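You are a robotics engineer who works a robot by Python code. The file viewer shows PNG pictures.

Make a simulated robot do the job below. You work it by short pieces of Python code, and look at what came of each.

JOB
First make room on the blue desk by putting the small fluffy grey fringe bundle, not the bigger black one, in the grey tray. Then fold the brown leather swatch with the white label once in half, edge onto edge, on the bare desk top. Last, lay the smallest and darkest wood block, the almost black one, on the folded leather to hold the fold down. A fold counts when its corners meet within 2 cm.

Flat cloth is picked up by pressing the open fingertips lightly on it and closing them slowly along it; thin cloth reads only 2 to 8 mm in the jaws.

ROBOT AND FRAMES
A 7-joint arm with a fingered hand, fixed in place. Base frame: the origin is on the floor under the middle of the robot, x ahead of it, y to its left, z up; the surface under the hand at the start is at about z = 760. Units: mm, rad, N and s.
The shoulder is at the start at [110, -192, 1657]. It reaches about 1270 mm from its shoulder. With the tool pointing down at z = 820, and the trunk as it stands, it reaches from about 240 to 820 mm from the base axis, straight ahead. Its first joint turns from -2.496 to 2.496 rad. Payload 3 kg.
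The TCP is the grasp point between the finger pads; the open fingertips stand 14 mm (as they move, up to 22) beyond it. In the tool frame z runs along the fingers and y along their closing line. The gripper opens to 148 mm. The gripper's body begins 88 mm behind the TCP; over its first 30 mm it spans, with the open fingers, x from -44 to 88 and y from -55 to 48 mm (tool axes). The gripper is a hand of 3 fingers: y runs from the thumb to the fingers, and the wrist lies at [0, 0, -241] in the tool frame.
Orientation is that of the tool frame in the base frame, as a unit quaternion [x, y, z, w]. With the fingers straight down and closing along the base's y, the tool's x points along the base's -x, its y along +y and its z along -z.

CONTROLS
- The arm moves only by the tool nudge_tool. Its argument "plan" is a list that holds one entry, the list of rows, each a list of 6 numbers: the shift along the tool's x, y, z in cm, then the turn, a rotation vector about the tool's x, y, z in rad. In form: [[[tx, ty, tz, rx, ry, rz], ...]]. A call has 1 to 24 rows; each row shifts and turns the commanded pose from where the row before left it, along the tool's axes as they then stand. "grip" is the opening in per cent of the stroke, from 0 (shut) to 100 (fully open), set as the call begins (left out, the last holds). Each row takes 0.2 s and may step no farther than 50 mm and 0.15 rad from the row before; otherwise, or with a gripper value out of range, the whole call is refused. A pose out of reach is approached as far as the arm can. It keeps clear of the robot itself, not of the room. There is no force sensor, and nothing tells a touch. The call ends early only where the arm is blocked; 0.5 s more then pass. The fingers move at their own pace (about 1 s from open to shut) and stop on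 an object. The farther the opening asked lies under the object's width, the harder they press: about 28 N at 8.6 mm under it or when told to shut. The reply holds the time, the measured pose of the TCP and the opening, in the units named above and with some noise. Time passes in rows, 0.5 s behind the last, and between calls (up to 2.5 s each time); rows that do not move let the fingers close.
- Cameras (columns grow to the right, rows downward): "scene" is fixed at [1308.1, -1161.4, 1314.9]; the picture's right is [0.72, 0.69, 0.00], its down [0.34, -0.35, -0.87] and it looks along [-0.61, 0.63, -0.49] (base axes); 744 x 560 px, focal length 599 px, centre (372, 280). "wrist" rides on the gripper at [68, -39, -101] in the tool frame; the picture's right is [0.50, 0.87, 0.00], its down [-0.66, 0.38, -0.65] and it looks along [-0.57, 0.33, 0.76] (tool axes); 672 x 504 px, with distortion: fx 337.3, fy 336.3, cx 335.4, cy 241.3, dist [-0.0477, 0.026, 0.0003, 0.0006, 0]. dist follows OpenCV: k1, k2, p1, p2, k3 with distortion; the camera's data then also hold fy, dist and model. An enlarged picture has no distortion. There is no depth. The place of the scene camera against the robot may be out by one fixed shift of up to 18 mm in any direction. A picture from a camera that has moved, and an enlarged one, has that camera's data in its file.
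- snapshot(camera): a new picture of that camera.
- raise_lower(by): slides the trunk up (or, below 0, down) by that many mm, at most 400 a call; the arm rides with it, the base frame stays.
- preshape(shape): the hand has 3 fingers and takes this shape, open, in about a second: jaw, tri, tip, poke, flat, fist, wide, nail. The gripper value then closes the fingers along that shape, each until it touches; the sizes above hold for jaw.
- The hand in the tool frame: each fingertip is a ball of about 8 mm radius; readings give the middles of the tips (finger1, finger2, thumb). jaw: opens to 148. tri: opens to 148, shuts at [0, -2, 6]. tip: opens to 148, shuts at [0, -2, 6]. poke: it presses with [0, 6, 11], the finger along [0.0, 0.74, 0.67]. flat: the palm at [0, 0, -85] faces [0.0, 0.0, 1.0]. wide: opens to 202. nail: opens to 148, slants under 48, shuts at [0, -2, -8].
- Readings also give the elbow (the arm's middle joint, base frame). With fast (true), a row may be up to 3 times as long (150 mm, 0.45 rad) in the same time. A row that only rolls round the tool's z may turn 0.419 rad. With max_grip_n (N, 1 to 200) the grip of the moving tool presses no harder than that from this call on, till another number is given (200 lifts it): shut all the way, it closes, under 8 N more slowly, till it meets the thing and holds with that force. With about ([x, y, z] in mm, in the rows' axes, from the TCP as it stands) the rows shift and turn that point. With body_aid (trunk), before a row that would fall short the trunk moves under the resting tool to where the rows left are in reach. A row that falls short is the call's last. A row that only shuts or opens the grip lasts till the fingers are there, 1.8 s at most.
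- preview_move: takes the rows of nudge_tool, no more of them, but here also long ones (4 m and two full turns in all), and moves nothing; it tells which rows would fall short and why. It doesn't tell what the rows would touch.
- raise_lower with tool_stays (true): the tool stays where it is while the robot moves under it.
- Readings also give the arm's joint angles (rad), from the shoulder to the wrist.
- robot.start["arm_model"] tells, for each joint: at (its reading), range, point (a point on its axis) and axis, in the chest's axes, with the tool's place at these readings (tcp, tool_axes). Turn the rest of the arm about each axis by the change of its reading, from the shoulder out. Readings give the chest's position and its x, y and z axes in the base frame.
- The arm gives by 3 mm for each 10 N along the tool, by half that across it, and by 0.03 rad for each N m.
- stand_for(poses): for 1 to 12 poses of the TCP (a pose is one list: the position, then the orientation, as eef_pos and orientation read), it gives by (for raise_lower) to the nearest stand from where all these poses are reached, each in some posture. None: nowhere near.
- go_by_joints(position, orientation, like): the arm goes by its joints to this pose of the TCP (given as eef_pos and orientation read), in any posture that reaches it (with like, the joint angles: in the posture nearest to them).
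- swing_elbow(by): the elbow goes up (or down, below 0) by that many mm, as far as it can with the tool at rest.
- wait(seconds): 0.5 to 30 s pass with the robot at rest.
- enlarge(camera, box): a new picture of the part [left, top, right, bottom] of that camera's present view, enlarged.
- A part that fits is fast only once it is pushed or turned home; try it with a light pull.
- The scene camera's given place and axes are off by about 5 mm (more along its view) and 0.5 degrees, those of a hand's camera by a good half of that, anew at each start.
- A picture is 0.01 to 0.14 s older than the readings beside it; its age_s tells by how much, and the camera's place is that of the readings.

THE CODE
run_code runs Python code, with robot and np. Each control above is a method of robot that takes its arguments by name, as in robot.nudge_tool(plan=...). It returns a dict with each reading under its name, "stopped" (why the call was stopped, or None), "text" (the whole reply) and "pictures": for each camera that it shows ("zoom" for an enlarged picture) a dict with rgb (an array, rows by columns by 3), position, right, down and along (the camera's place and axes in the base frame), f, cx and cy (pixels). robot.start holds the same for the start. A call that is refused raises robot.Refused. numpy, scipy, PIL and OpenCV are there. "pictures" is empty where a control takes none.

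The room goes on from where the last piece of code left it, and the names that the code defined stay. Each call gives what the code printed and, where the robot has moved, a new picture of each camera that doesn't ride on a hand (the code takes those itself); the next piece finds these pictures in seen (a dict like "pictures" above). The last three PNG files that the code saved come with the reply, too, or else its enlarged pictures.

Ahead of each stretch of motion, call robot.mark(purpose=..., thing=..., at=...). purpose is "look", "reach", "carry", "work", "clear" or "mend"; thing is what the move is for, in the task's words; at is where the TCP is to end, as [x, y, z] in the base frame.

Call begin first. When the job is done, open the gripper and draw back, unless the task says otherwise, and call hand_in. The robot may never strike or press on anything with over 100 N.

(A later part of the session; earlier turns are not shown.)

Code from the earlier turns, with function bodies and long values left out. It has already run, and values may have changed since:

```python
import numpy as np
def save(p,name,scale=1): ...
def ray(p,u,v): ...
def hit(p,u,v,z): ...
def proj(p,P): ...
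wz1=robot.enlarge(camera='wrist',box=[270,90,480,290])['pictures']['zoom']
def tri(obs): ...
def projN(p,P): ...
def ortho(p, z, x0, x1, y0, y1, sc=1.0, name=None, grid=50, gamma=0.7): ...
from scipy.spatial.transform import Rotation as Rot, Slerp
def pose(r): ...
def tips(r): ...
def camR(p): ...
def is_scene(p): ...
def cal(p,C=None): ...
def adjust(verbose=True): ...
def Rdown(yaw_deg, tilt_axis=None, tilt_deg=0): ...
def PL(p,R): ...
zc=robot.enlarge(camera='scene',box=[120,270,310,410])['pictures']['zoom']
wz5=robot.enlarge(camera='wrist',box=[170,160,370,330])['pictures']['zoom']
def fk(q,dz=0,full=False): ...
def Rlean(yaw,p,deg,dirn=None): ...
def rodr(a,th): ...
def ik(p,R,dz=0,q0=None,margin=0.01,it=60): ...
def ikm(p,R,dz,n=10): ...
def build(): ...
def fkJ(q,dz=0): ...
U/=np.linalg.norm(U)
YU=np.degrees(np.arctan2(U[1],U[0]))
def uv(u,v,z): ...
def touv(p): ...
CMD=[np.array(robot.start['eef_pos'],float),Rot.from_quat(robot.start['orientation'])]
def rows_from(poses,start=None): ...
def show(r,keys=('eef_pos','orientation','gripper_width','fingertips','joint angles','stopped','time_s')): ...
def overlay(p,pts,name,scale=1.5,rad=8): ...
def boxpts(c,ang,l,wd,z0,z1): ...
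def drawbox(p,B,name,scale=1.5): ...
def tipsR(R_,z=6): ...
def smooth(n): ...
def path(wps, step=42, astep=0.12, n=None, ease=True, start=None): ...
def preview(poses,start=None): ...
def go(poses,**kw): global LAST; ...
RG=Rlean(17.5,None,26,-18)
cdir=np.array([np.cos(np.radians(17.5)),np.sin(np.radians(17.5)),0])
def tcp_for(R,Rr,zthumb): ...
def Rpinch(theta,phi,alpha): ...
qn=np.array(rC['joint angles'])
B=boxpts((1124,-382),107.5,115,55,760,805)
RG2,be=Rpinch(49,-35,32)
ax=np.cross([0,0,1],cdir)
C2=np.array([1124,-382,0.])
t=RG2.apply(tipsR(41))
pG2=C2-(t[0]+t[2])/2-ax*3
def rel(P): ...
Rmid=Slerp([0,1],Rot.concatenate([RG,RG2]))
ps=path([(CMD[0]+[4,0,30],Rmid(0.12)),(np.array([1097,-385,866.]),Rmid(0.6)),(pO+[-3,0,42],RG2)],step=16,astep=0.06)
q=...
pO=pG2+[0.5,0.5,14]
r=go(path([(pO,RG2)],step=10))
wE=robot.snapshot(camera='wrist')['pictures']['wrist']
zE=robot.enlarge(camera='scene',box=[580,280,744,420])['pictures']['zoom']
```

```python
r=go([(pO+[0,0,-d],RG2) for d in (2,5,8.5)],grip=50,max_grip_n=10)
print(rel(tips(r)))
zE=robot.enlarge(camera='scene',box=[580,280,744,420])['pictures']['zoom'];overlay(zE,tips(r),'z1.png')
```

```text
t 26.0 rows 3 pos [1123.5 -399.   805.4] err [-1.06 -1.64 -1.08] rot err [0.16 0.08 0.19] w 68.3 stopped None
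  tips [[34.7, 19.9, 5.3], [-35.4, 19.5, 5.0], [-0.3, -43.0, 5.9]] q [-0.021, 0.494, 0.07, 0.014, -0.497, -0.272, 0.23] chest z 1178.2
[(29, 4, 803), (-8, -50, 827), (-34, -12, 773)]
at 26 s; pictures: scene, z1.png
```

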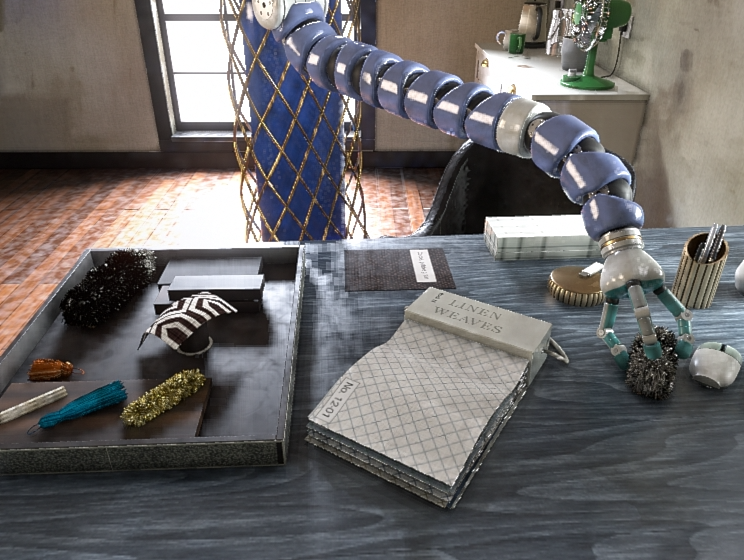

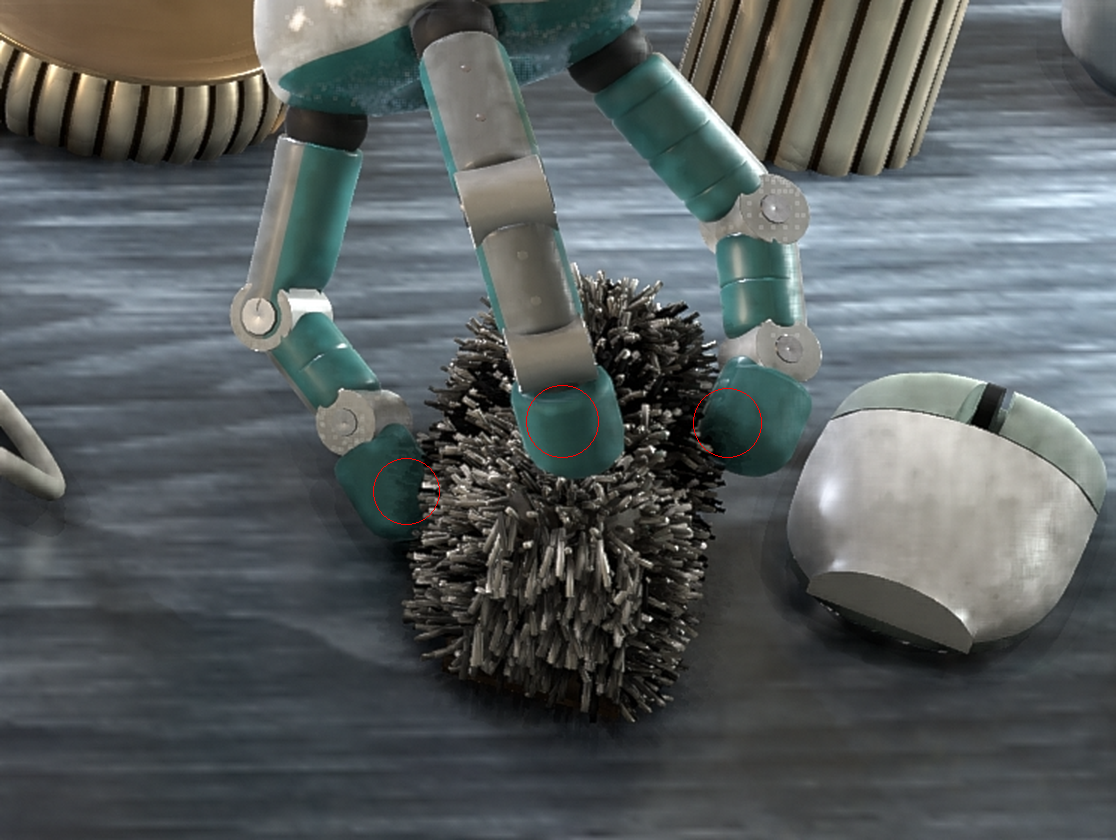

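```python
r=go([(pO+[0.5,0.5,-d],RG2) for d in (11,12,12)],grip=36,max_grip_n=10)
print(rel(tips(r)))
wE=robot.snapshot(camera='wrist')['pictures']['wrist'];save(wE,'w.png',1.5)
zE=robot.enlarge(camera='scene',box=[580,280,744,420])['pictures']['zoom'];overlay(zE,tips(r),'z1.png')
```

```text
t 27.3 rows 3 pos [1123.7 -397.9  802.6] err [-1.36 -1.04 -0.38] rot err [ 0.09 -0.03  0.1 ] w 58.2 stopped None
  tips [[31.6, 20.4, 5.5], [-32.2, 19.4, 5.5], [-0.4, -35.1, 5.9]] q [0.016, 0.49, 0.042, 0.021, -0.508, -0.279, 0.241] chest z 1177.2
[(29, 3, 802), (-5, -47, 823), (-28, -12, 775)]
at 27 s; pictures: scene, w.png, z1.png
```

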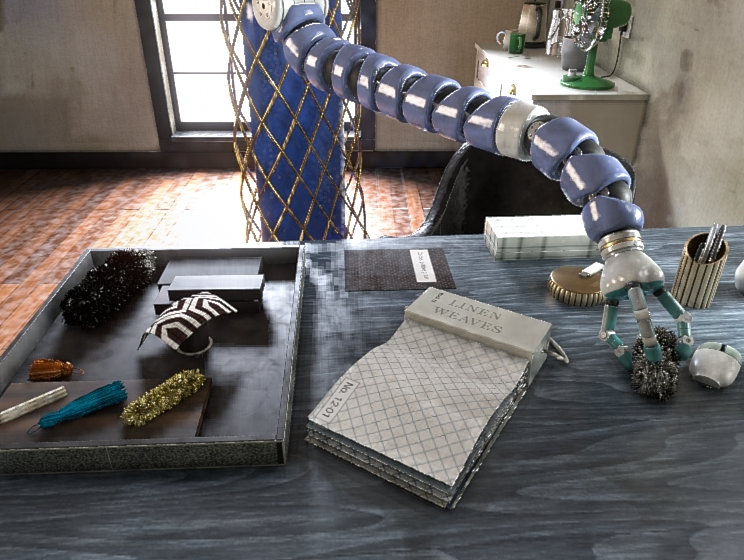

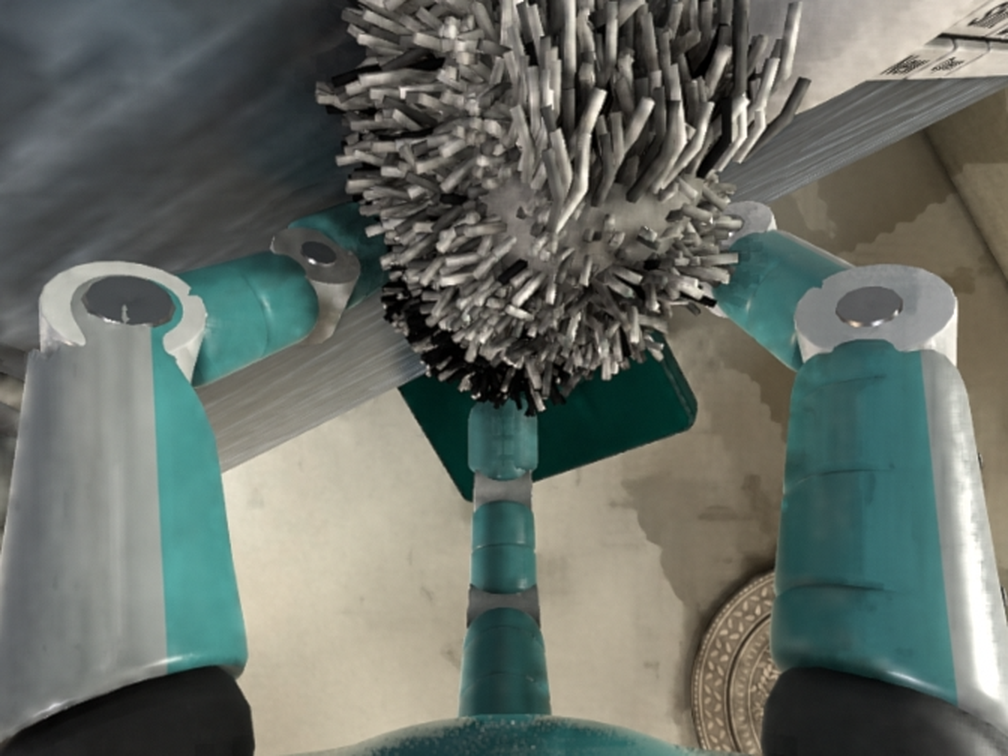

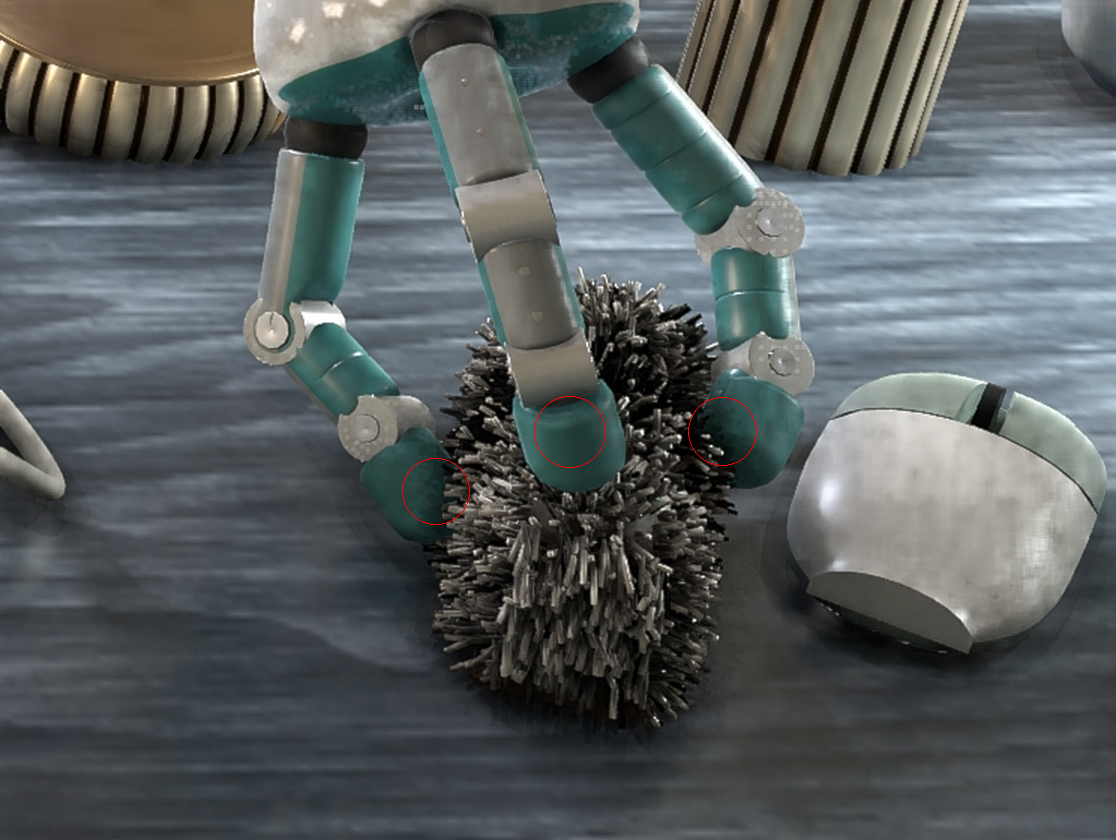

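```python
robot.mark(purpose='carry',thing='small fluffy grey fringe bundle',at=[float(x) for x in uv(-85,1150,808)])
p0=CMD[0].copy()
r=go([(p0+np.array(d,float),RG2) for d in ([0,0,0],[-1,0,4],[-4,0,12],[-9,0,24],[-14,0,36],[-17,0,43])],grip=32,max_grip_n=12)
print(rel(tips(r)))
wF=robot.snapshot(camera='wrist')['pictures']['wrist'];save(wF,'w.png',1.5)
zE=robot.enlarge(camera='scene',box=[560,270,724,410])['pictures']['zoom'];overlay(zE,tips(r),'z1.png')
```

```text
t 30.2 rows 6 pos [1108.3 -397.6  846. ] err [ 0.24 -0.74  0.02] rot err [0.04 0.15 0.22] w 44.7 stopped None
  tips [[28.2, 17.4, 6.6], [-26.0, 15.3, 5.2], [0.0, -31.1, 6.0]] q [0.024, 0.44, 0.038, 0.136, -0.408, -0.372, 0.08] chest z 1177.2
[(11, 5, 844), (-20, -36, 862), (-39, -8, 821)]
at 30 s; pictures: scene, w.png, z1.png
```

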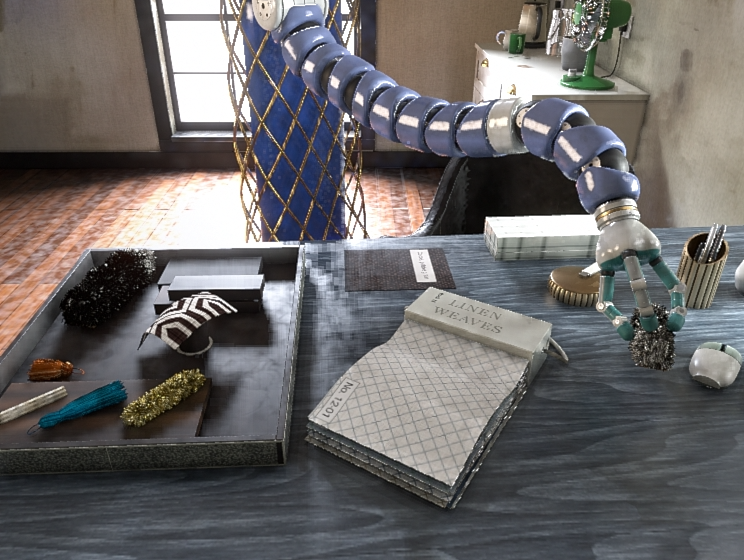

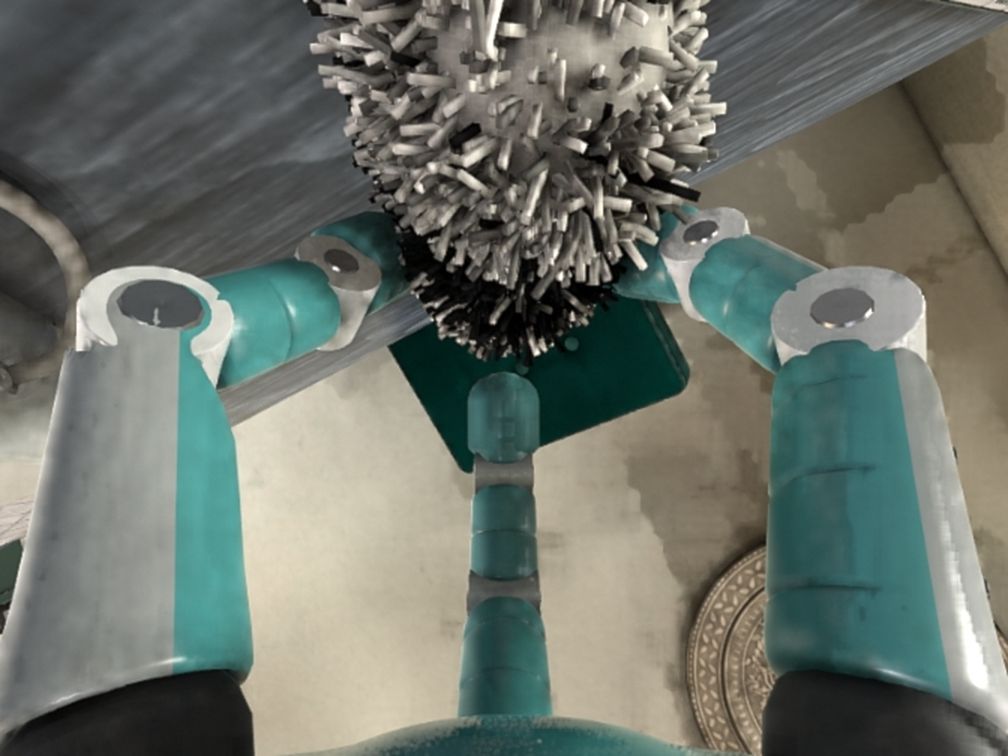

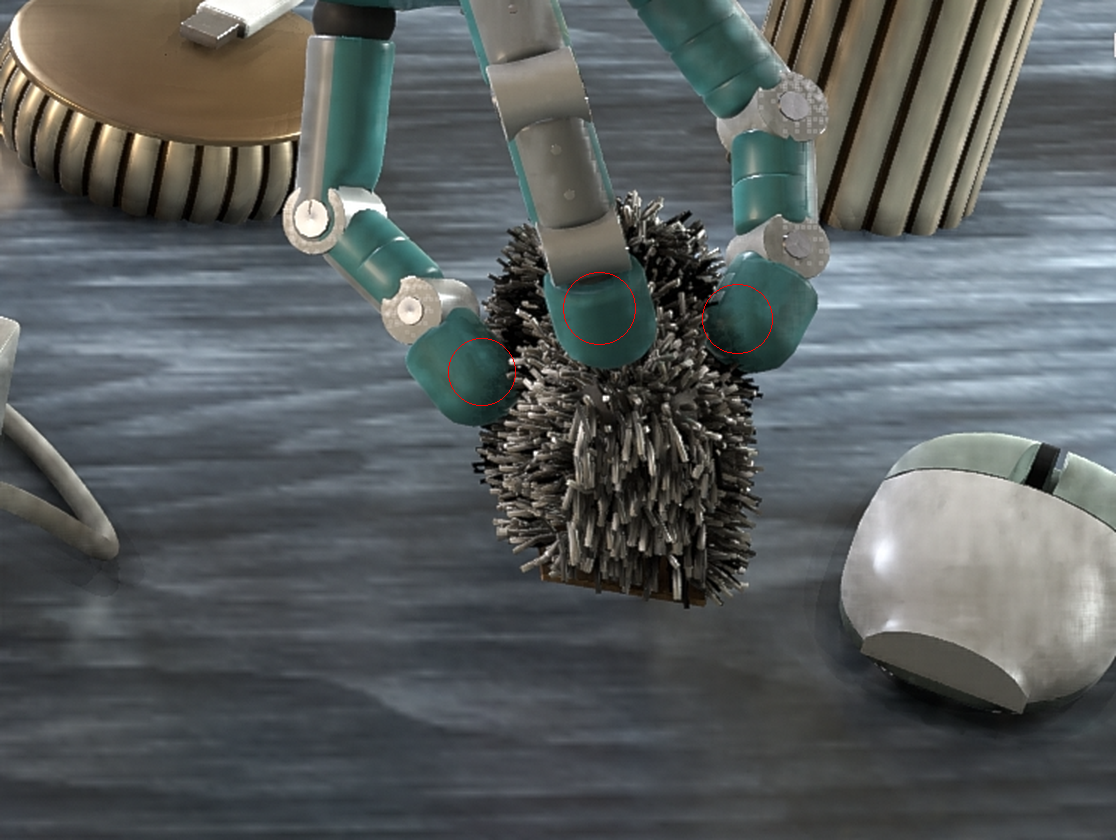

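```python
rF=r
PT=adjust(False)
for k in ('trayBR','trayFR','tFR','tBR'):print(k,touv(PT[k]))
zcc=cal(zc);wz5c=cal(wz5)
for n,a,b in [('clothFL',(104,480),(303,70)),('clothR',(690,252),(612,458)),('boardcorner',(538,642),(272,433))]:
    print(n,touv(tri([(zcc,a[0]/1.5,a[1]/1.5),(wz5c,b[0]/1.5,b[1]/1.5)])[0]))
print('inner floor',touv(hit(wz5c,117/1.5,650/1.5,764)),touv(hit(cal(wz1),781/1.5,604/1.5,764)))
for z in (790,800,810):print('cloth front corner',z,touv(hit(zcc,330/1.5,477/1.5,z)),'edge',touv(hit(zcc,560/1.5,283/1.5,z+15)))
print('gold',touv(tri([(zcc,480/1.5,630/1.5),(wz5c,235/1.5,430/1.5)])[0]))
# bundle card south edge in hand
zEc=cal(zE)
for z in (795,805,815): print(z,hit(zEc,541/1.5,578/1.5,z-2),hit(zEc,704/1.5,603/1.5,z+2))
RT=Rot.from_rotvec(-U*np.radians(6))*Rot.from_euler('z',22,degrees=True)*RG2
print(RT.apply([0,0,1]),RG2.apply([0,0,1]))
pT=uv(-90,1158,822)
print('cam',touv(pT+RT.apply([68,-39,-101])),'tips',[touv(t) for t in pT+RT.apply(np.array(rF['fingertips']))])
Rm=Slerp([0,1],Rot.concatenate([RG2,RT]))
ps=path([([1085,-425,890],Rm(0.05)),([960,-630,915],Rm(0.5)),(pT+[12,22,85],Rm(0.97)),(pT+[0,0,55],RT)],step=36,astep=0.06)
print(len(ps),preview(ps))
q=np.array(rF['joint angles'])
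for p,R in ps+[(pT,RT)]:
    q,e,er=ik(p,R,-400,q,it=100);print(p,q,round(e+300*er,1))
```

```text
trayBR [-27.46 724.53 801.28]
trayFR [ -27.32 1241.07  801.38]
tFR [-89.67 906.21 811.45]
tBR [-89.85 856.22 811.06]
clothFL [-264.38 1012.85  772.03]
clothR [-118.08  967.9   808.64]
boardcorner [-139.43 1093.4   780.21]
inner floor [ -31.31 1235.79  764.  ] [-32.45 733.2  764.  ]
cloth front corner 790 [-198.29 1038.73  790.  ] edge [-151.31  976.65  805.  ]
cloth front corner 800 [-193.57 1052.69  800.  ] edge [-147.38  992.27  815.  ]
cloth front corner 810 [-188.84 1066.64  810.  ] edge [-143.46 1007.89  825.  ]
gold [-150.79 1098.98  788.53]
795 [1121.18 -429.5   793.  ] [1153.05 -418.51  797.  ]
805 [1124.95 -443.91  803.  ] [1156.22 -433.25  807.  ]
815 [1128.72 -458.32  813.  ] [1159.39 -447.99  817.  ]
[ 0.78 -0.21 -0.58] [ 0.62 -0.43 -0.66]
cam [-112.65 1032.22  825.55] tips [array([ -58.04, 1147.6 ,  818.56]), array([ -93.69, 1182.16,  840.43]), array([-109.09, 1155.9 ,  796.81])]
19 every row is in reach
fingertips at the last pose, as now bent (base frame): [[799.0, -826.0, 872.0], [801.0, -876.0, 893.0], [771.0, -869.0, 850.0]]
[1102.64 -403.    859.32] [ 0.02  0.43  0.04  0.16 -0.39 -0.39  0.04] 0.0
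[1091.57 -416.43  883.11] [ 0.03  0.43  0.05  0.19 -0.34 -0.42 -0.02] 0.0
[1072.89 -442.33  895.43] [ 0.06  0.4   0.06  0.23 -0.28 -0.45 -0.11] 0.0
[1054.8  -471.3   901.91] [ 0.11  0.39  0.07  0.26 -0.21 -0.46 -0.19] 0.0
[1037.45 -501.05  906.63] [ 0.15  0.38  0.08  0.29 -0.14 -0.47 -0.26] 0.0
[1020.32 -531.1   910.11] [ 0.21  0.37  0.08  0.3  -0.07 -0.48 -0.32] 0.0
[1003.04 -561.17  912.59] [ 0.26  0.36  0.08  0.32 -0.01 -0.49 -0.38] 0.0
[ 985.26 -591.01  914.19] [ 0.32  0.35  0.09  0.33  0.06 -0.49 -0.44] 0.0
[ 966.59 -620.32  914.95] [ 0.38  0.35  0.09  0.33  0.12 -0.49 -0.49] 0.0
[ 946.48 -648.68  914.97] [ 0.44  0.34  0.09  0.34  0.19 -0.5  -0.55] 0.0
[ 925.03 -676.03  914.78] [ 0.5   0.34  0.09  0.35  0.26 -0.5  -0.6 ] 0.0
[ 902.79 -702.76  914.39] [ 0.56  0.34  0.09  0.35  0.32 -0.5  -0.66] 0.0
[ 880.17 -729.16  913.76] [ 0.62  0.33  0.09  0.35  0.38 -0.5  -0.71] 0.0
[ 857.5  -755.5   912.83] [ 0.67  0.33  0.09  0.35  0.45 -0.5  -0.77] 0.0
[ 835.18 -782.12  911.47] [ 0.73  0.34  0.09  0.34  0.51 -0.5  -0.84] 0.0
[ 813.79 -809.46  909.49] [ 0.79  0.34  0.09  0.33  0.57 -0.5  -0.91] 0.0
[ 794.84 -837.95  905.07] [ 0.85  0.35  0.08  0.31  0.62 -0.49 -1.  ] 0.0
[ 787.83 -850.8   885.82] [ 0.87  0.35  0.08  0.3   0.64 -0.48 -1.05] 0.0
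[ 785.32 -855.77  877.  ] [ 0.88  0.35  0.08  0.29  0.65 -0.47 -1.07] 0.2
[ 785.32 -855.77  822.  ] [ 0.88  0.33  0.07  0.28  0.65 -0.44 -1.13] 0.0
at 30 s; pictures: scene
```

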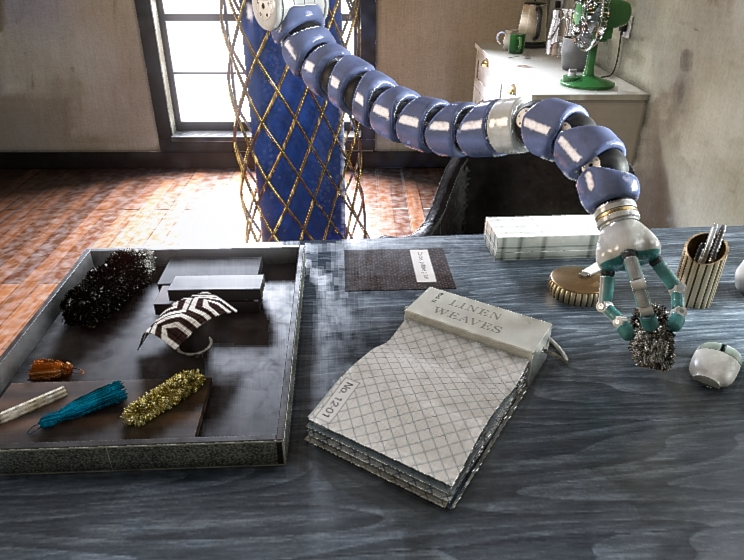

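```python
RT=Rot.from_rotvec(U*np.radians(7))*Rot.from_euler('z',22,degrees=True)*RG2
print(RT.apply([0,0,1]))
pT=uv(-88,1156,822)
print('cam',touv(pT+RT.apply([68,-39,-101])),'tips',[touv(t) for t in pT+RT.apply(np.array(rF['fingertips']))])
Rm=Slerp([0,1],Rot.concatenate([RG2,RT]))
for up in (0,70):
    st=[CMD[0]+[0,0,up],RG2]
    wp=[([960,-630,918],Rm(0.5)),(pT+[14,24,85],Rm(0.97)),(pT+[0,0,55],RT)]
    if up==0: wp=[([1085,-425,890],Rm(0.05))]+wp
    ps=path(wp,step=36,astep=0.06,start=st)
    q=np.array(rF['joint angles']);o=[]
    for p,R in ps+[(pT,RT)]:
        q,e,er=ik(p,R,-400+up,q,it=100);P=fkJ(q,-400+up)[3];o.append((round(e+300*er),round(P[:11,2].min())))
    print(up,o,q)
```

```text
[ 0.67 -0.11 -0.73]
cam [-110.65 1034.24  853.76] tips [array([ -56.04, 1145.09,  820.99]), array([ -91.69, 1183.69,  834.53]), array([-107.09, 1148.29,  797.93])]
0 [(0, 978), (0, 972), (0, 957), (0, 947), (0, 940), (0, 935), (0, 932), (0, 930), (0, 929), (0, 928), (0, 928), (0, 928), (0, 929), (0, 932), (0, 938), (0, 946), (0, 957), (0, 956), (0, 955), (0, 933)] [ 0.85  0.39  0.08  0.23  0.58 -0.5  -1.06]
70 [(0, 1041), (0, 1023), (0, 1006), (0, 994), (0, 984), (0, 977), (0, 972), (0, 969), (0, 967), (0, 966), (0, 966), (0, 967), (0, 970), (0, 975), (0, 984), (0, 996), (0, 997), (0, 997), (0, 978)] [ 0.86  0.37  0.07  0.2   0.58 -0.46 -1.13]
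at 30 s; pictures: none, as the robot has not moved
```

```python
ps=path([([1085,-425,890],Rm(0.05)),([960,-630,915],Rm(0.5)),(pT+[14,24,85],Rm(0.97)),(pT+[0,0,55],RT)],step=36,astep=0.06)
print(preview(ps))
r=go(ps,grip=27,max_grip_n=12)
rG=r
wG=robot.snapshot(camera='wrist')['pictures']['wrist'];save(wG,'w.png',1.5)
zG=robot.enlarge(camera='scene',box=[120,270,340,480])['pictures']['zoom'];overlay(zG,tips(r),'z1.png')
```

```text
every row is in reach
fingertips at the last pose, as now bent (base frame): [[799.0, -823.0, 875.0], [803.0, -875.0, 887.0], [767.0, -862.0, 851.0]]
t 34.7 rows 19 pos [ 786.6 -854.1  877.5] err [ 1.38 -1.16  0.5 ] rot err [ 0.35 -0.35  0.2 ] w 41.4 stopped None
  tips [[24.7, 14.7, 4.9], [-21.9, 11.5, 4.6], [0.4, -26.4, 5.0]] q [0.873, 0.408, 0.066, 0.23, 0.572, -0.524, -1.031] chest z 1176.8
at 35 s; pictures: scene, w.png, z1.png
```

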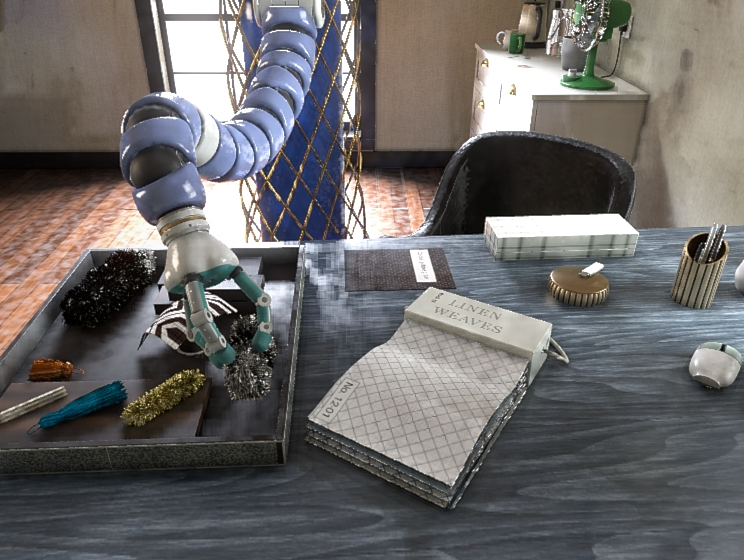

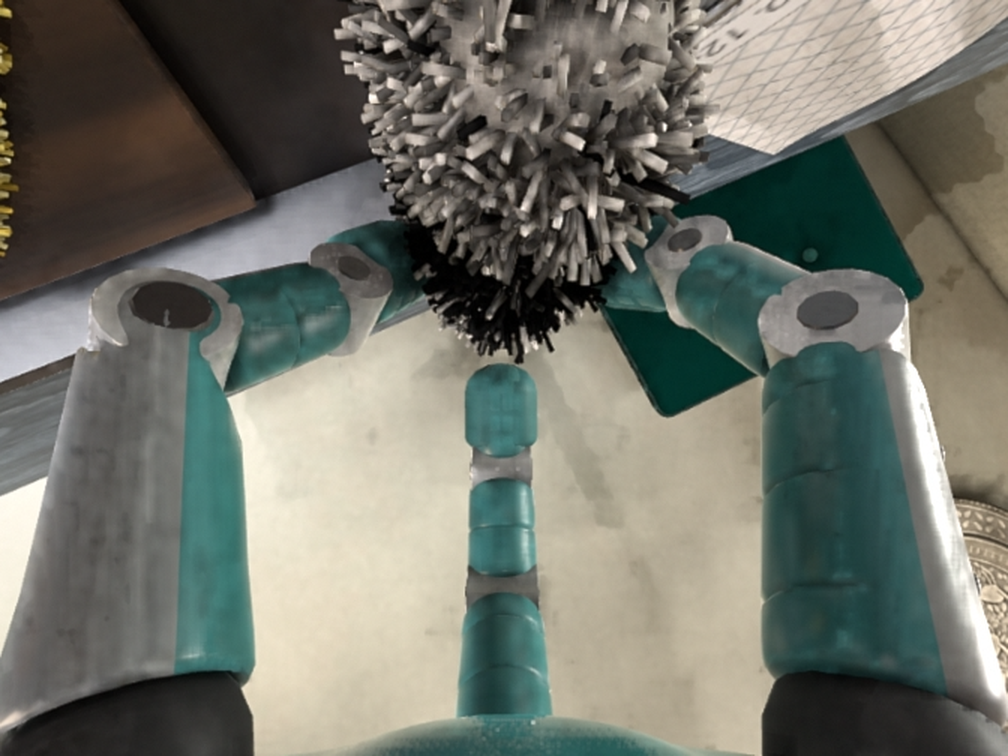

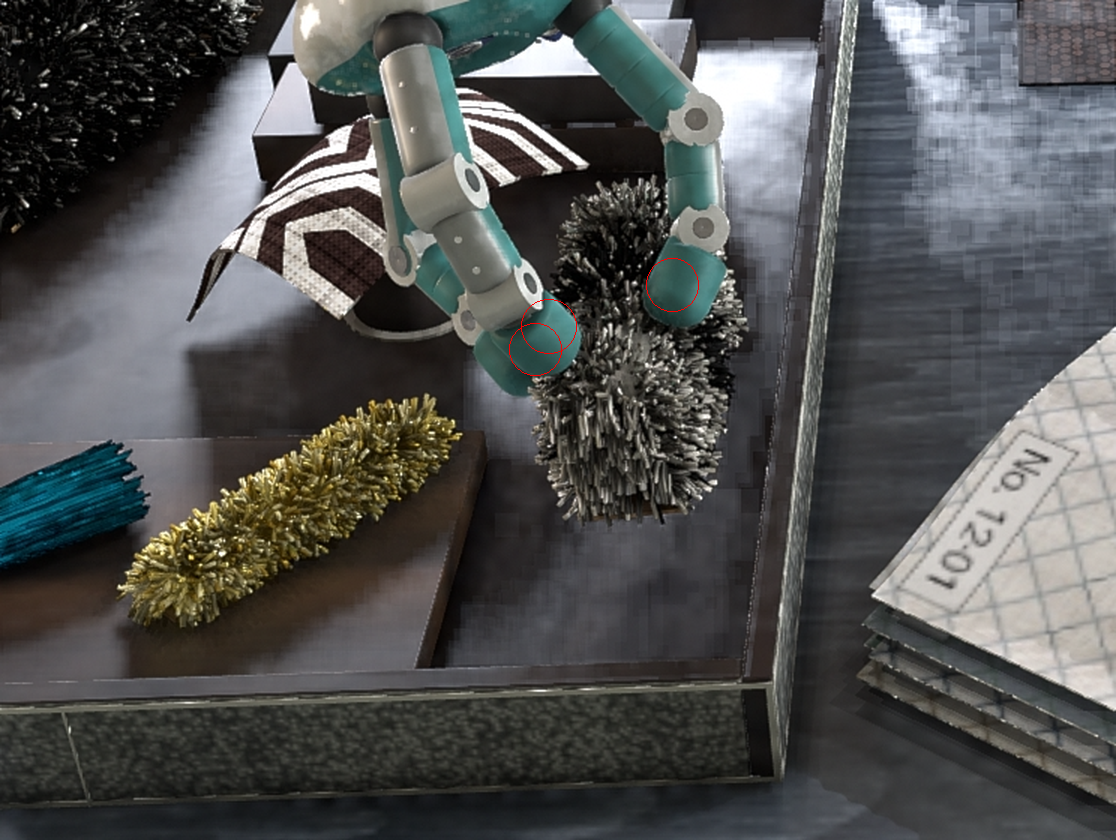

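```python
def intool(p,r):
    q=dict(cal(p));P,R=pose(r)
    q['position']=R.inv().apply(q['position']-P)
    for k in ('right','down','along'):q[k]=R.inv().apply(q[k])
    return q
zG2=robot.enlarge(camera='scene',box=[205,305,305,415])['pictures']['zoom'];save(zG2,'z1.png',1.5)
P,R=pose(rG)
for a,b in [((704,603),(683,515)),((541,578),(570,520)),((690,606),(663,522)),((475,465),(535,428))]:
    X,e=tri([(intool(zE,rF),a[0]/1.5,a[1]/1.5),(intool(zG,rG),b[0]/1.5,b[1]/1.5)]);print(X,e,touv(P+R.apply(X)))
Bx=boxpts(uv(-70,1140,0)[:2],YU+90,115,55,818,863)
drawbox(zG,Bx,'z2.png');drawbox(wG,Bx,'z3.png')
```

```text
[ 3.9   2.64 69.8 ] [0.3, 0.3] [ -56.76 1195.45  827.44]
[-15.02 -22.73  57.49] [0.0, 0.0] [ -90.57 1193.52  824.92]
[-4.72  3.76 69.98] [0.4, 0.4] [ -61.28 1202.36  830.18]
[ -2.08 -38.29  26.68] [0.1, 0.1] [-105.03 1160.89  834.15]
at 35 s; pictures: z1.png, z2.png, z3.png
```

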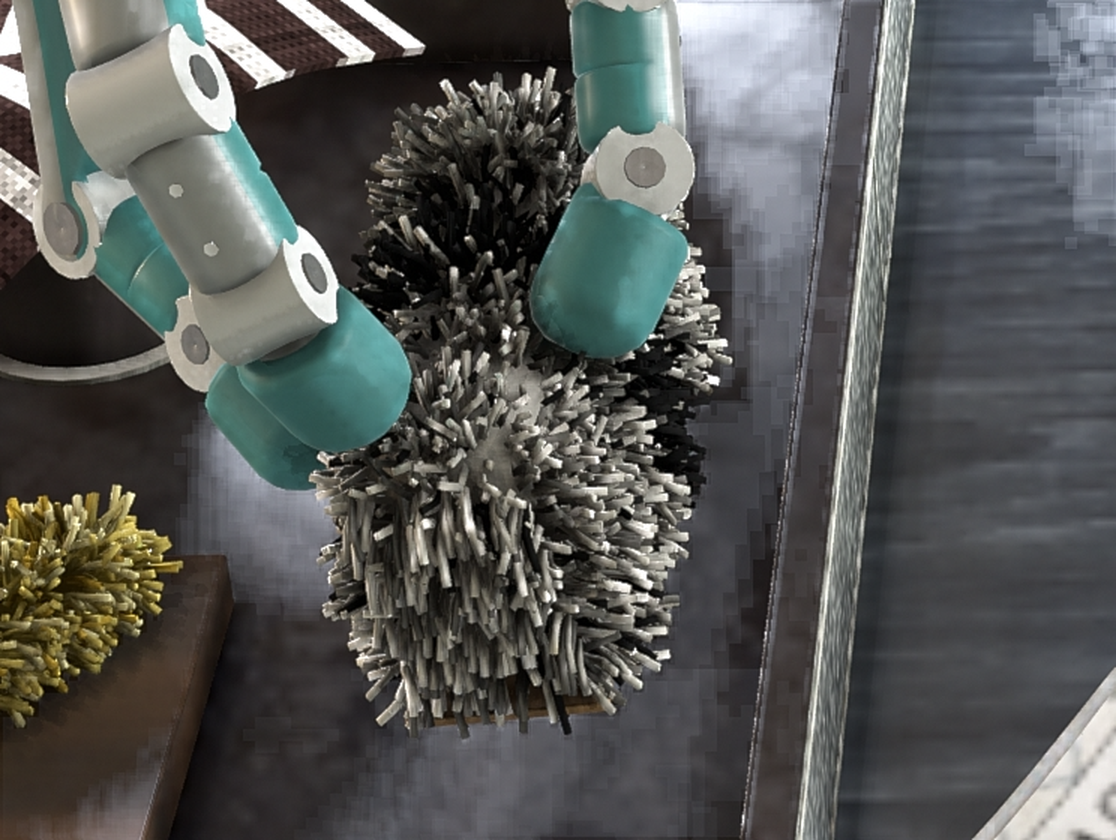

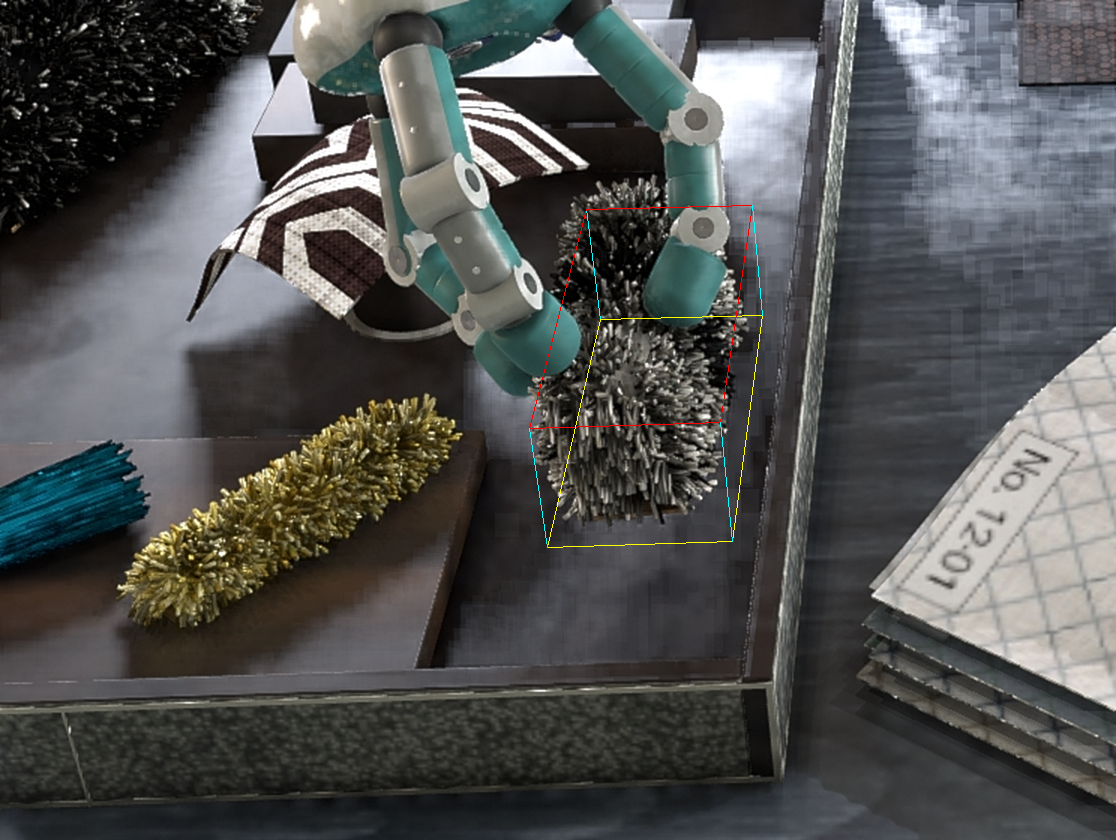

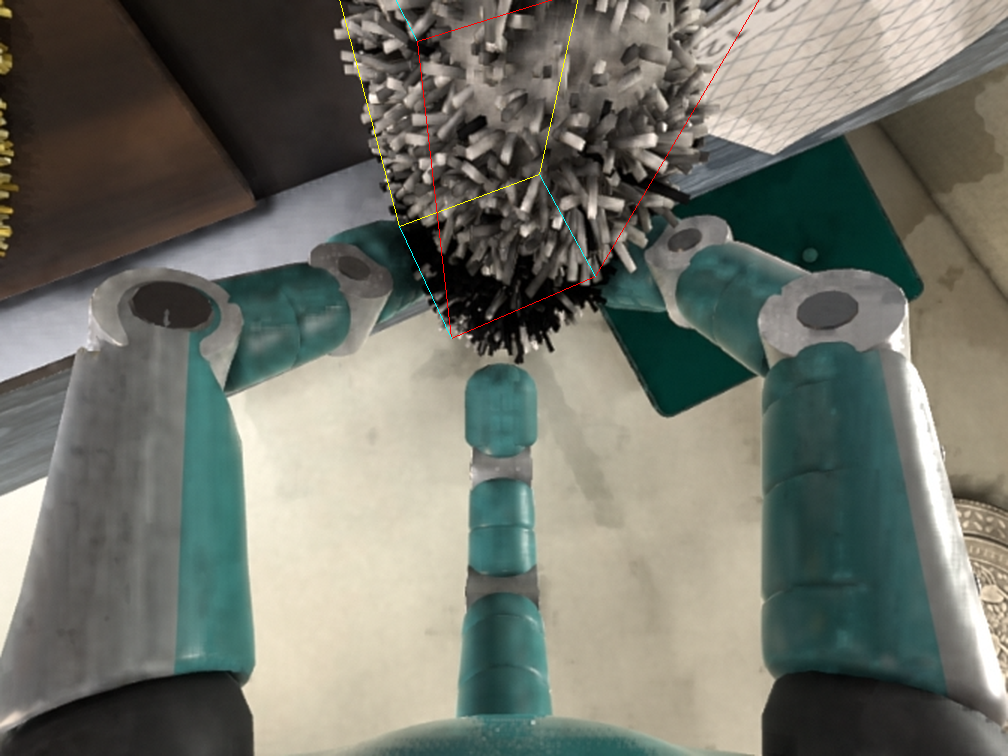

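```python
pT=uv(-94,1156,816.5)
r=go(path([(pT+[0,0,30],RT),(pT,RT)],step=13))
wH=robot.snapshot(camera='wrist')['pictures']['wrist'];save(wH,'w.png',1.2)
zH=robot.enlarge(camera='scene',box=[120,270,340,480])['pictures']['zoom'];overlay(zH,tips(r),'z1.png')
```

```text
t 36.8 rows 7 pos [ 778.7 -861.2  819.9] err [-2.43 -3.87  3.4 ] rot err [ 0.46 -0.7   0.02] w 39.0 stopped None
  tips [[18.0, 17.6, 5.2], [-23.3, 13.7, 6.5], [-0.1, -27.9, 5.6]] q [0.887, 0.387, 0.063, 0.218, 0.588, -0.492, -1.089] chest z 1175.9
at 37 s; pictures: scene, w.png, z1.png
```

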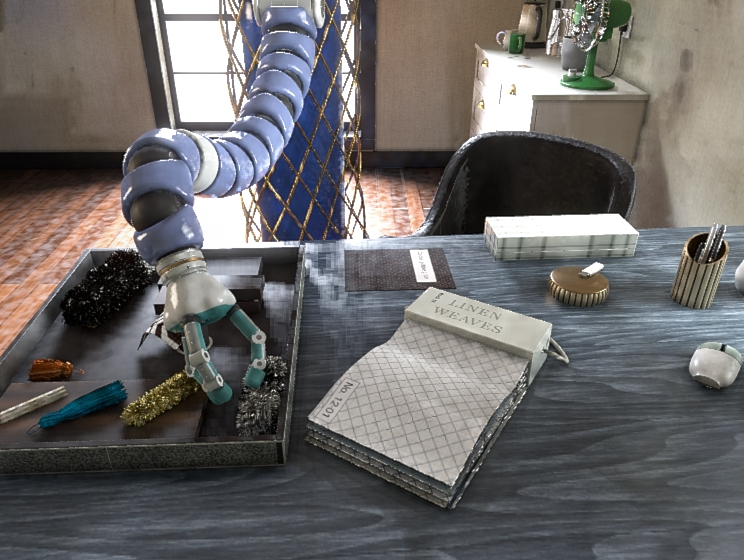

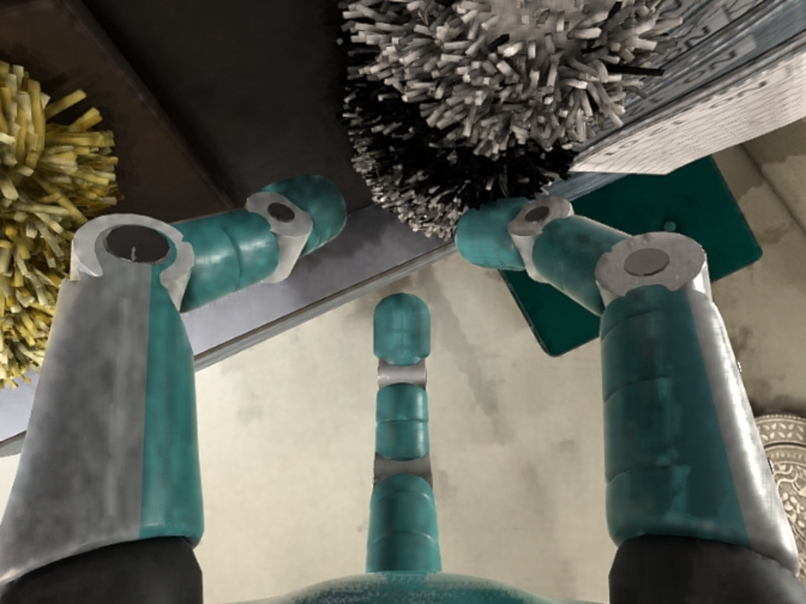

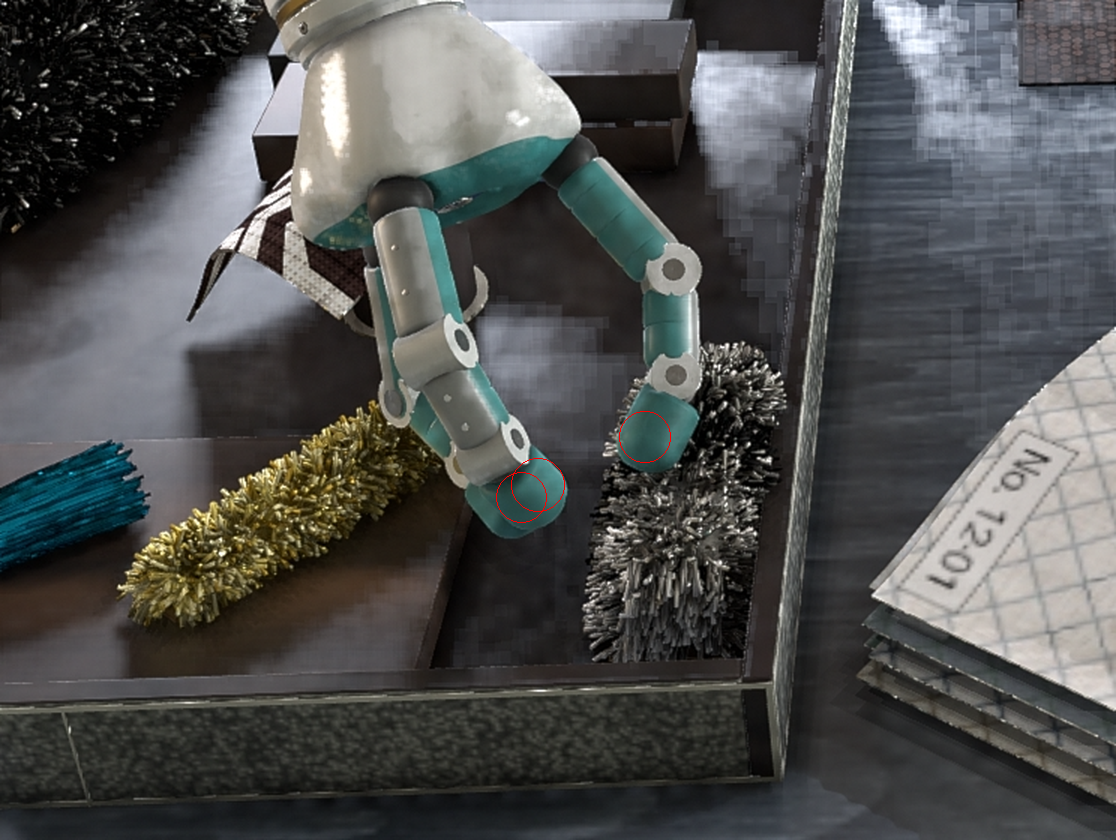

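```python
def Rfold(t,yaw=None): return Rlean(YU if yaw is None else yaw,None,t,YU)   # t>0: fingers point toward +u
tests={'pre':(uv(232,752,850),Rfold(0)),'pinch':(uv(232,752,773),Rfold(0)),'top':(uv(160,752,860),Rfold(15)),'end':(uv(90,752,785),Rfold(38)),'out':(uv(10,752,880),Rfold(30)),
'blk':([531,-720,805],Rdown(YU-90)),'blkup':([531,-720,880],Rdown(YU-90)),'mid':([580,-580,880],Rdown(YU-45)),'put':(uv(110,752,785),Rdown(YU)),'putup':(uv(110,752,900),Rdown(YU))}
for dz in (-200,-150,-100,-50,0):
    print(dz)
    for n,(p,R) in tests.items():
        best=min([ik(np.array(p,float),R,dz,q0,it=100) for q0 in ([0.3,0.25,0.0,0.25,0.0,-0.55,-1.0],[-0.3,0.3,0.4,0.2,0.5,-0.5,-1])],key=lambda o:round(o[1]+300*o[2]))
        print('  ',n,round(best[1]+300*best[2],1),best[0],fkJ(best[0],dz)[3][:11,2].min().round())
print(robot.stand_for(poses=[PL(p,R) for p,R in tests.values()])['text'])
```

```text
-200
   pre 11.5 [ 0.72  0.16 -0.62  0.39 -1.24 -0.68 -1.52] 1062.0
   pinch 0.0 [ 0.64  0.15 -0.48  0.39 -0.96 -0.68 -1.45] 1015.0
   top 0.1 [ 0.3   0.16  0.46  0.48  1.32 -0.68 -0.66] 1021.0
   end 0.1 [ 0.83  0.1   0.12  0.47  1.04 -0.68 -1.15] 912.0
   out 0.2 [ 0.78  0.15  0.38  0.49  1.52 -0.68 -0.95] 1000.0
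   blk 0.2 [ 0.4   0.21  0.48  0.32  0.83 -0.68  0.09] 1045.0
   blkup 22.3 [ 0.26  0.22  0.62  0.3   1.04 -0.68  0.11] 1082.0
   mid 33.2 [ 0.31  0.17  0.62  0.42  1.32 -0.68 -0.21] 1064.0
   put 0.1 [ 0.11  0.12  0.54  0.45  1.16 -0.68 -0.72] 1024.0
   putup 44.7 [ 0.23  0.16  0.62  0.49  1.47 -0.68 -0.6 ] 1065.0
-150
   pre 0.1 [ 0.68  0.16 -0.54  0.39 -1.08 -0.68 -1.48] 1087.0
   pinch 0.0 [ 0.53  0.15 -0.34  0.39 -0.68 -0.68 -1.36] 1020.0
   top 0.0 [ 0.33  0.14  0.38  0.48  1.12 -0.68 -0.74] 1036.0
   end 0.1 [ 0.88  0.09  0.03  0.45  0.82 -0.68 -1.32] 945.0
   out 0.0 [ 0.8   0.13  0.32  0.48  1.35 -0.68 -1.04] 1017.0
   blk 0.1 [ 0.57  0.21  0.32  0.34  0.57 -0.68  0.04] 1051.0
   blkup 0.0 [ 0.31  0.21  0.56  0.31  0.93 -0.68  0.09] 1113.0
   mid 0.1 [ 0.21  0.16  0.62  0.39  1.23 -0.68 -0.26] 1107.0
   put 0.0 [ 0.15  0.11  0.43  0.44  0.93 -0.68 -0.8 ] 1030.0
   putup 14.2 [ 0.12  0.14  0.62  0.46  1.37 -0.68 -0.65] 1106.0
-100
   pre 0.1 [ 0.6   0.15 -0.42  0.39 -0.85 -0.68 -1.42] 1095.0
   pinch 0.1 [ 0.29  0.15 -0.05  0.39 -0.1  -0.68 -1.11] 1026.0
   top 0.0 [ 0.36  0.12  0.28  0.47  0.89 -0.68 -0.86] 1048.0
   end 0.0 [ 0.92  0.08 -0.03  0.42  0.66 -0.66 -1.46] 982.0
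   out 0.0 [ 0.82  0.11  0.25  0.47  1.17 -0.68 -1.16] 1037.0
   blk 0.0 [ 0.86  0.21  0.04  0.34  0.06 -0.67 -0.12] 1064.0
   blkup 0.0 [ 0.48  0.21  0.41  0.33  0.71 -0.68  0.07] 1123.0
   mid 0.2 [ 0.29  0.15  0.5   0.4   1.02 -0.68 -0.3 ] 1121.0
   put 0.1 [ 0.21  0.11  0.31  0.43  0.65 -0.67 -0.92] 1039.0
   putup 0.0 [ 0.1   0.13  0.57  0.45  1.22 -0.68 -0.7 ] 1134.0
-50
   pre 0.0 [ 0.47  0.15 -0.26  0.39 -0.52 -0.68 -1.29] 1101.0
   pinch 0.0 [ 0.25  0.15 -0.01  0.35 -0.01 -0.62 -1.07] 1064.0
   top 0.0 [ 0.43  0.11  0.14  0.46  0.58 -0.68 -1.03] 1064.0
   end 0.0 [ 0.9   0.09 -0.02  0.38  0.65 -0.61 -1.54] 1017.0
   out 0.1 [ 0.85  0.1   0.16  0.46  0.95 -0.68 -1.29] 1061.0
   blk 0.0 [ 0.85  0.21  0.04  0.3   0.07 -0.61 -0.13] 1104.0
   blkup 0.2 [ 0.71  0.21  0.19  0.35  0.33 -0.68 -0.03] 1128.0
   mid 0.2 [ 0.37  0.14  0.39  0.4   0.78 -0.67 -0.38] 1129.0
   put 0.0 [ 0.41  0.11  0.03  0.42  0.07 -0.67 -1.22] 1048.0
   putup 0.0 [ 0.13  0.11  0.47  0.44  1.01 -0.68 -0.77] 1143.0
0
   pre 0.0 [ 0.25  0.15 -0.01  0.38 -0.01 -0.65 -1.07] 1121.0
   pinch 0.0 [ 0.25  0.16 -0.01  0.3  -0.01 -0.57 -1.07] 1100.0
   top 0.0 [ 0.52  0.1  -0.01  0.44  0.26 -0.66 -1.23] 1097.0
   end 0.0 [ 0.88  0.1  -0.01  0.34  0.65 -0.56 -1.63] 1054.0
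   out 0.0 [ 0.93  0.09  0.04  0.44  0.67 -0.68 -1.47] 1091.0
   blk 0.0 [ 0.84  0.22  0.04  0.25  0.07 -0.55 -0.13] 1141.0
   blkup 0.0 [ 0.85  0.21  0.04  0.32  0.06 -0.64 -0.13] 1159.0
   mid 0.1 [ 0.52  0.14  0.2   0.4   0.39 -0.67 -0.54] 1135.0
   put 0.2 [ 0.4   0.11  0.03  0.38  0.06 -0.61 -1.22] 1083.0
   putup 0.0 [ 0.19  0.11  0.35  0.44  0.74 -0.67 -0.88] 1151.0
by: 300.0
at 37 s; pictures: scene
```

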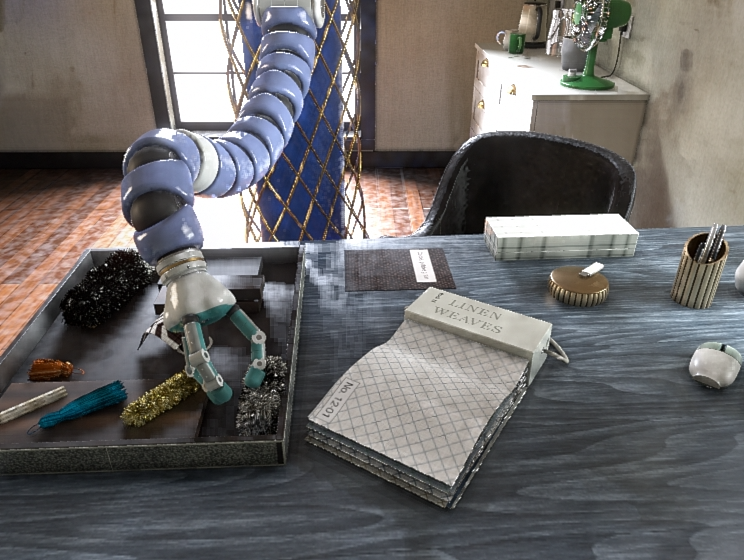

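```python
robot.mark(purpose='clear',thing='small fluffy grey fringe bundle',at=[float(x) for x in CMD[0]+[0,0,420]])
p0=CMD[0].copy()
r=go([(p0-U*2+[0,0,8],RT),(p0-U*3+[0,0,20],RT)],grip=38)
r=robot.raise_lower(by=400);print(r['text']);LAST=r
CMD[0]=CMD[0]+[0,0,400]
zH=robot.enlarge(camera='scene',box=[0,235,340,480])['pictures']['zoom'];save(zH,'z1.png',1.5)
```

```text
t 37.9 rows 2 pos [ 779.7 -859.5  834.9] err [ 0.62  0.02 -1.6 ] rot err [ 0.24 -0.03 -0.05] w 65.3 stopped None
  tips [[51.8, 18.4, 6.3], [-30.8, 18.0, 6.1], [0.8, -36.0, 6.2]] q [0.878, 0.393, 0.068, 0.223, 0.579, -0.503, -1.072] chest z 1175.6
time_s: 43.3
eef_pos: [779.0, -860.8, 1234.8]
orientation: [0.582, 0.725, 0.179, 0.32]
gripper_width: 56.1
shape: jaw
fingertips: [[30.7, 17.7, 6.1], [-30.8, 18.0, 6.1], [0.8, -36.0, 6.2]]
joint angles: [0.874, 0.391, 0.07, 0.225, 0.579, -0.503, -1.072]
elbow: [418.7, -636.2, 1366.7]
trunk travel left (down, up): [-779.0, 111.0]
chest position: [2.6, -3.7, 1575.2]
chest axes: [[1.0, -0.0001, -0.0015], [0.0001, 1.0, 0.0031], [0.0015, -0.0031, 1.0]]
at 43 s; pictures: scene, z1.png
```

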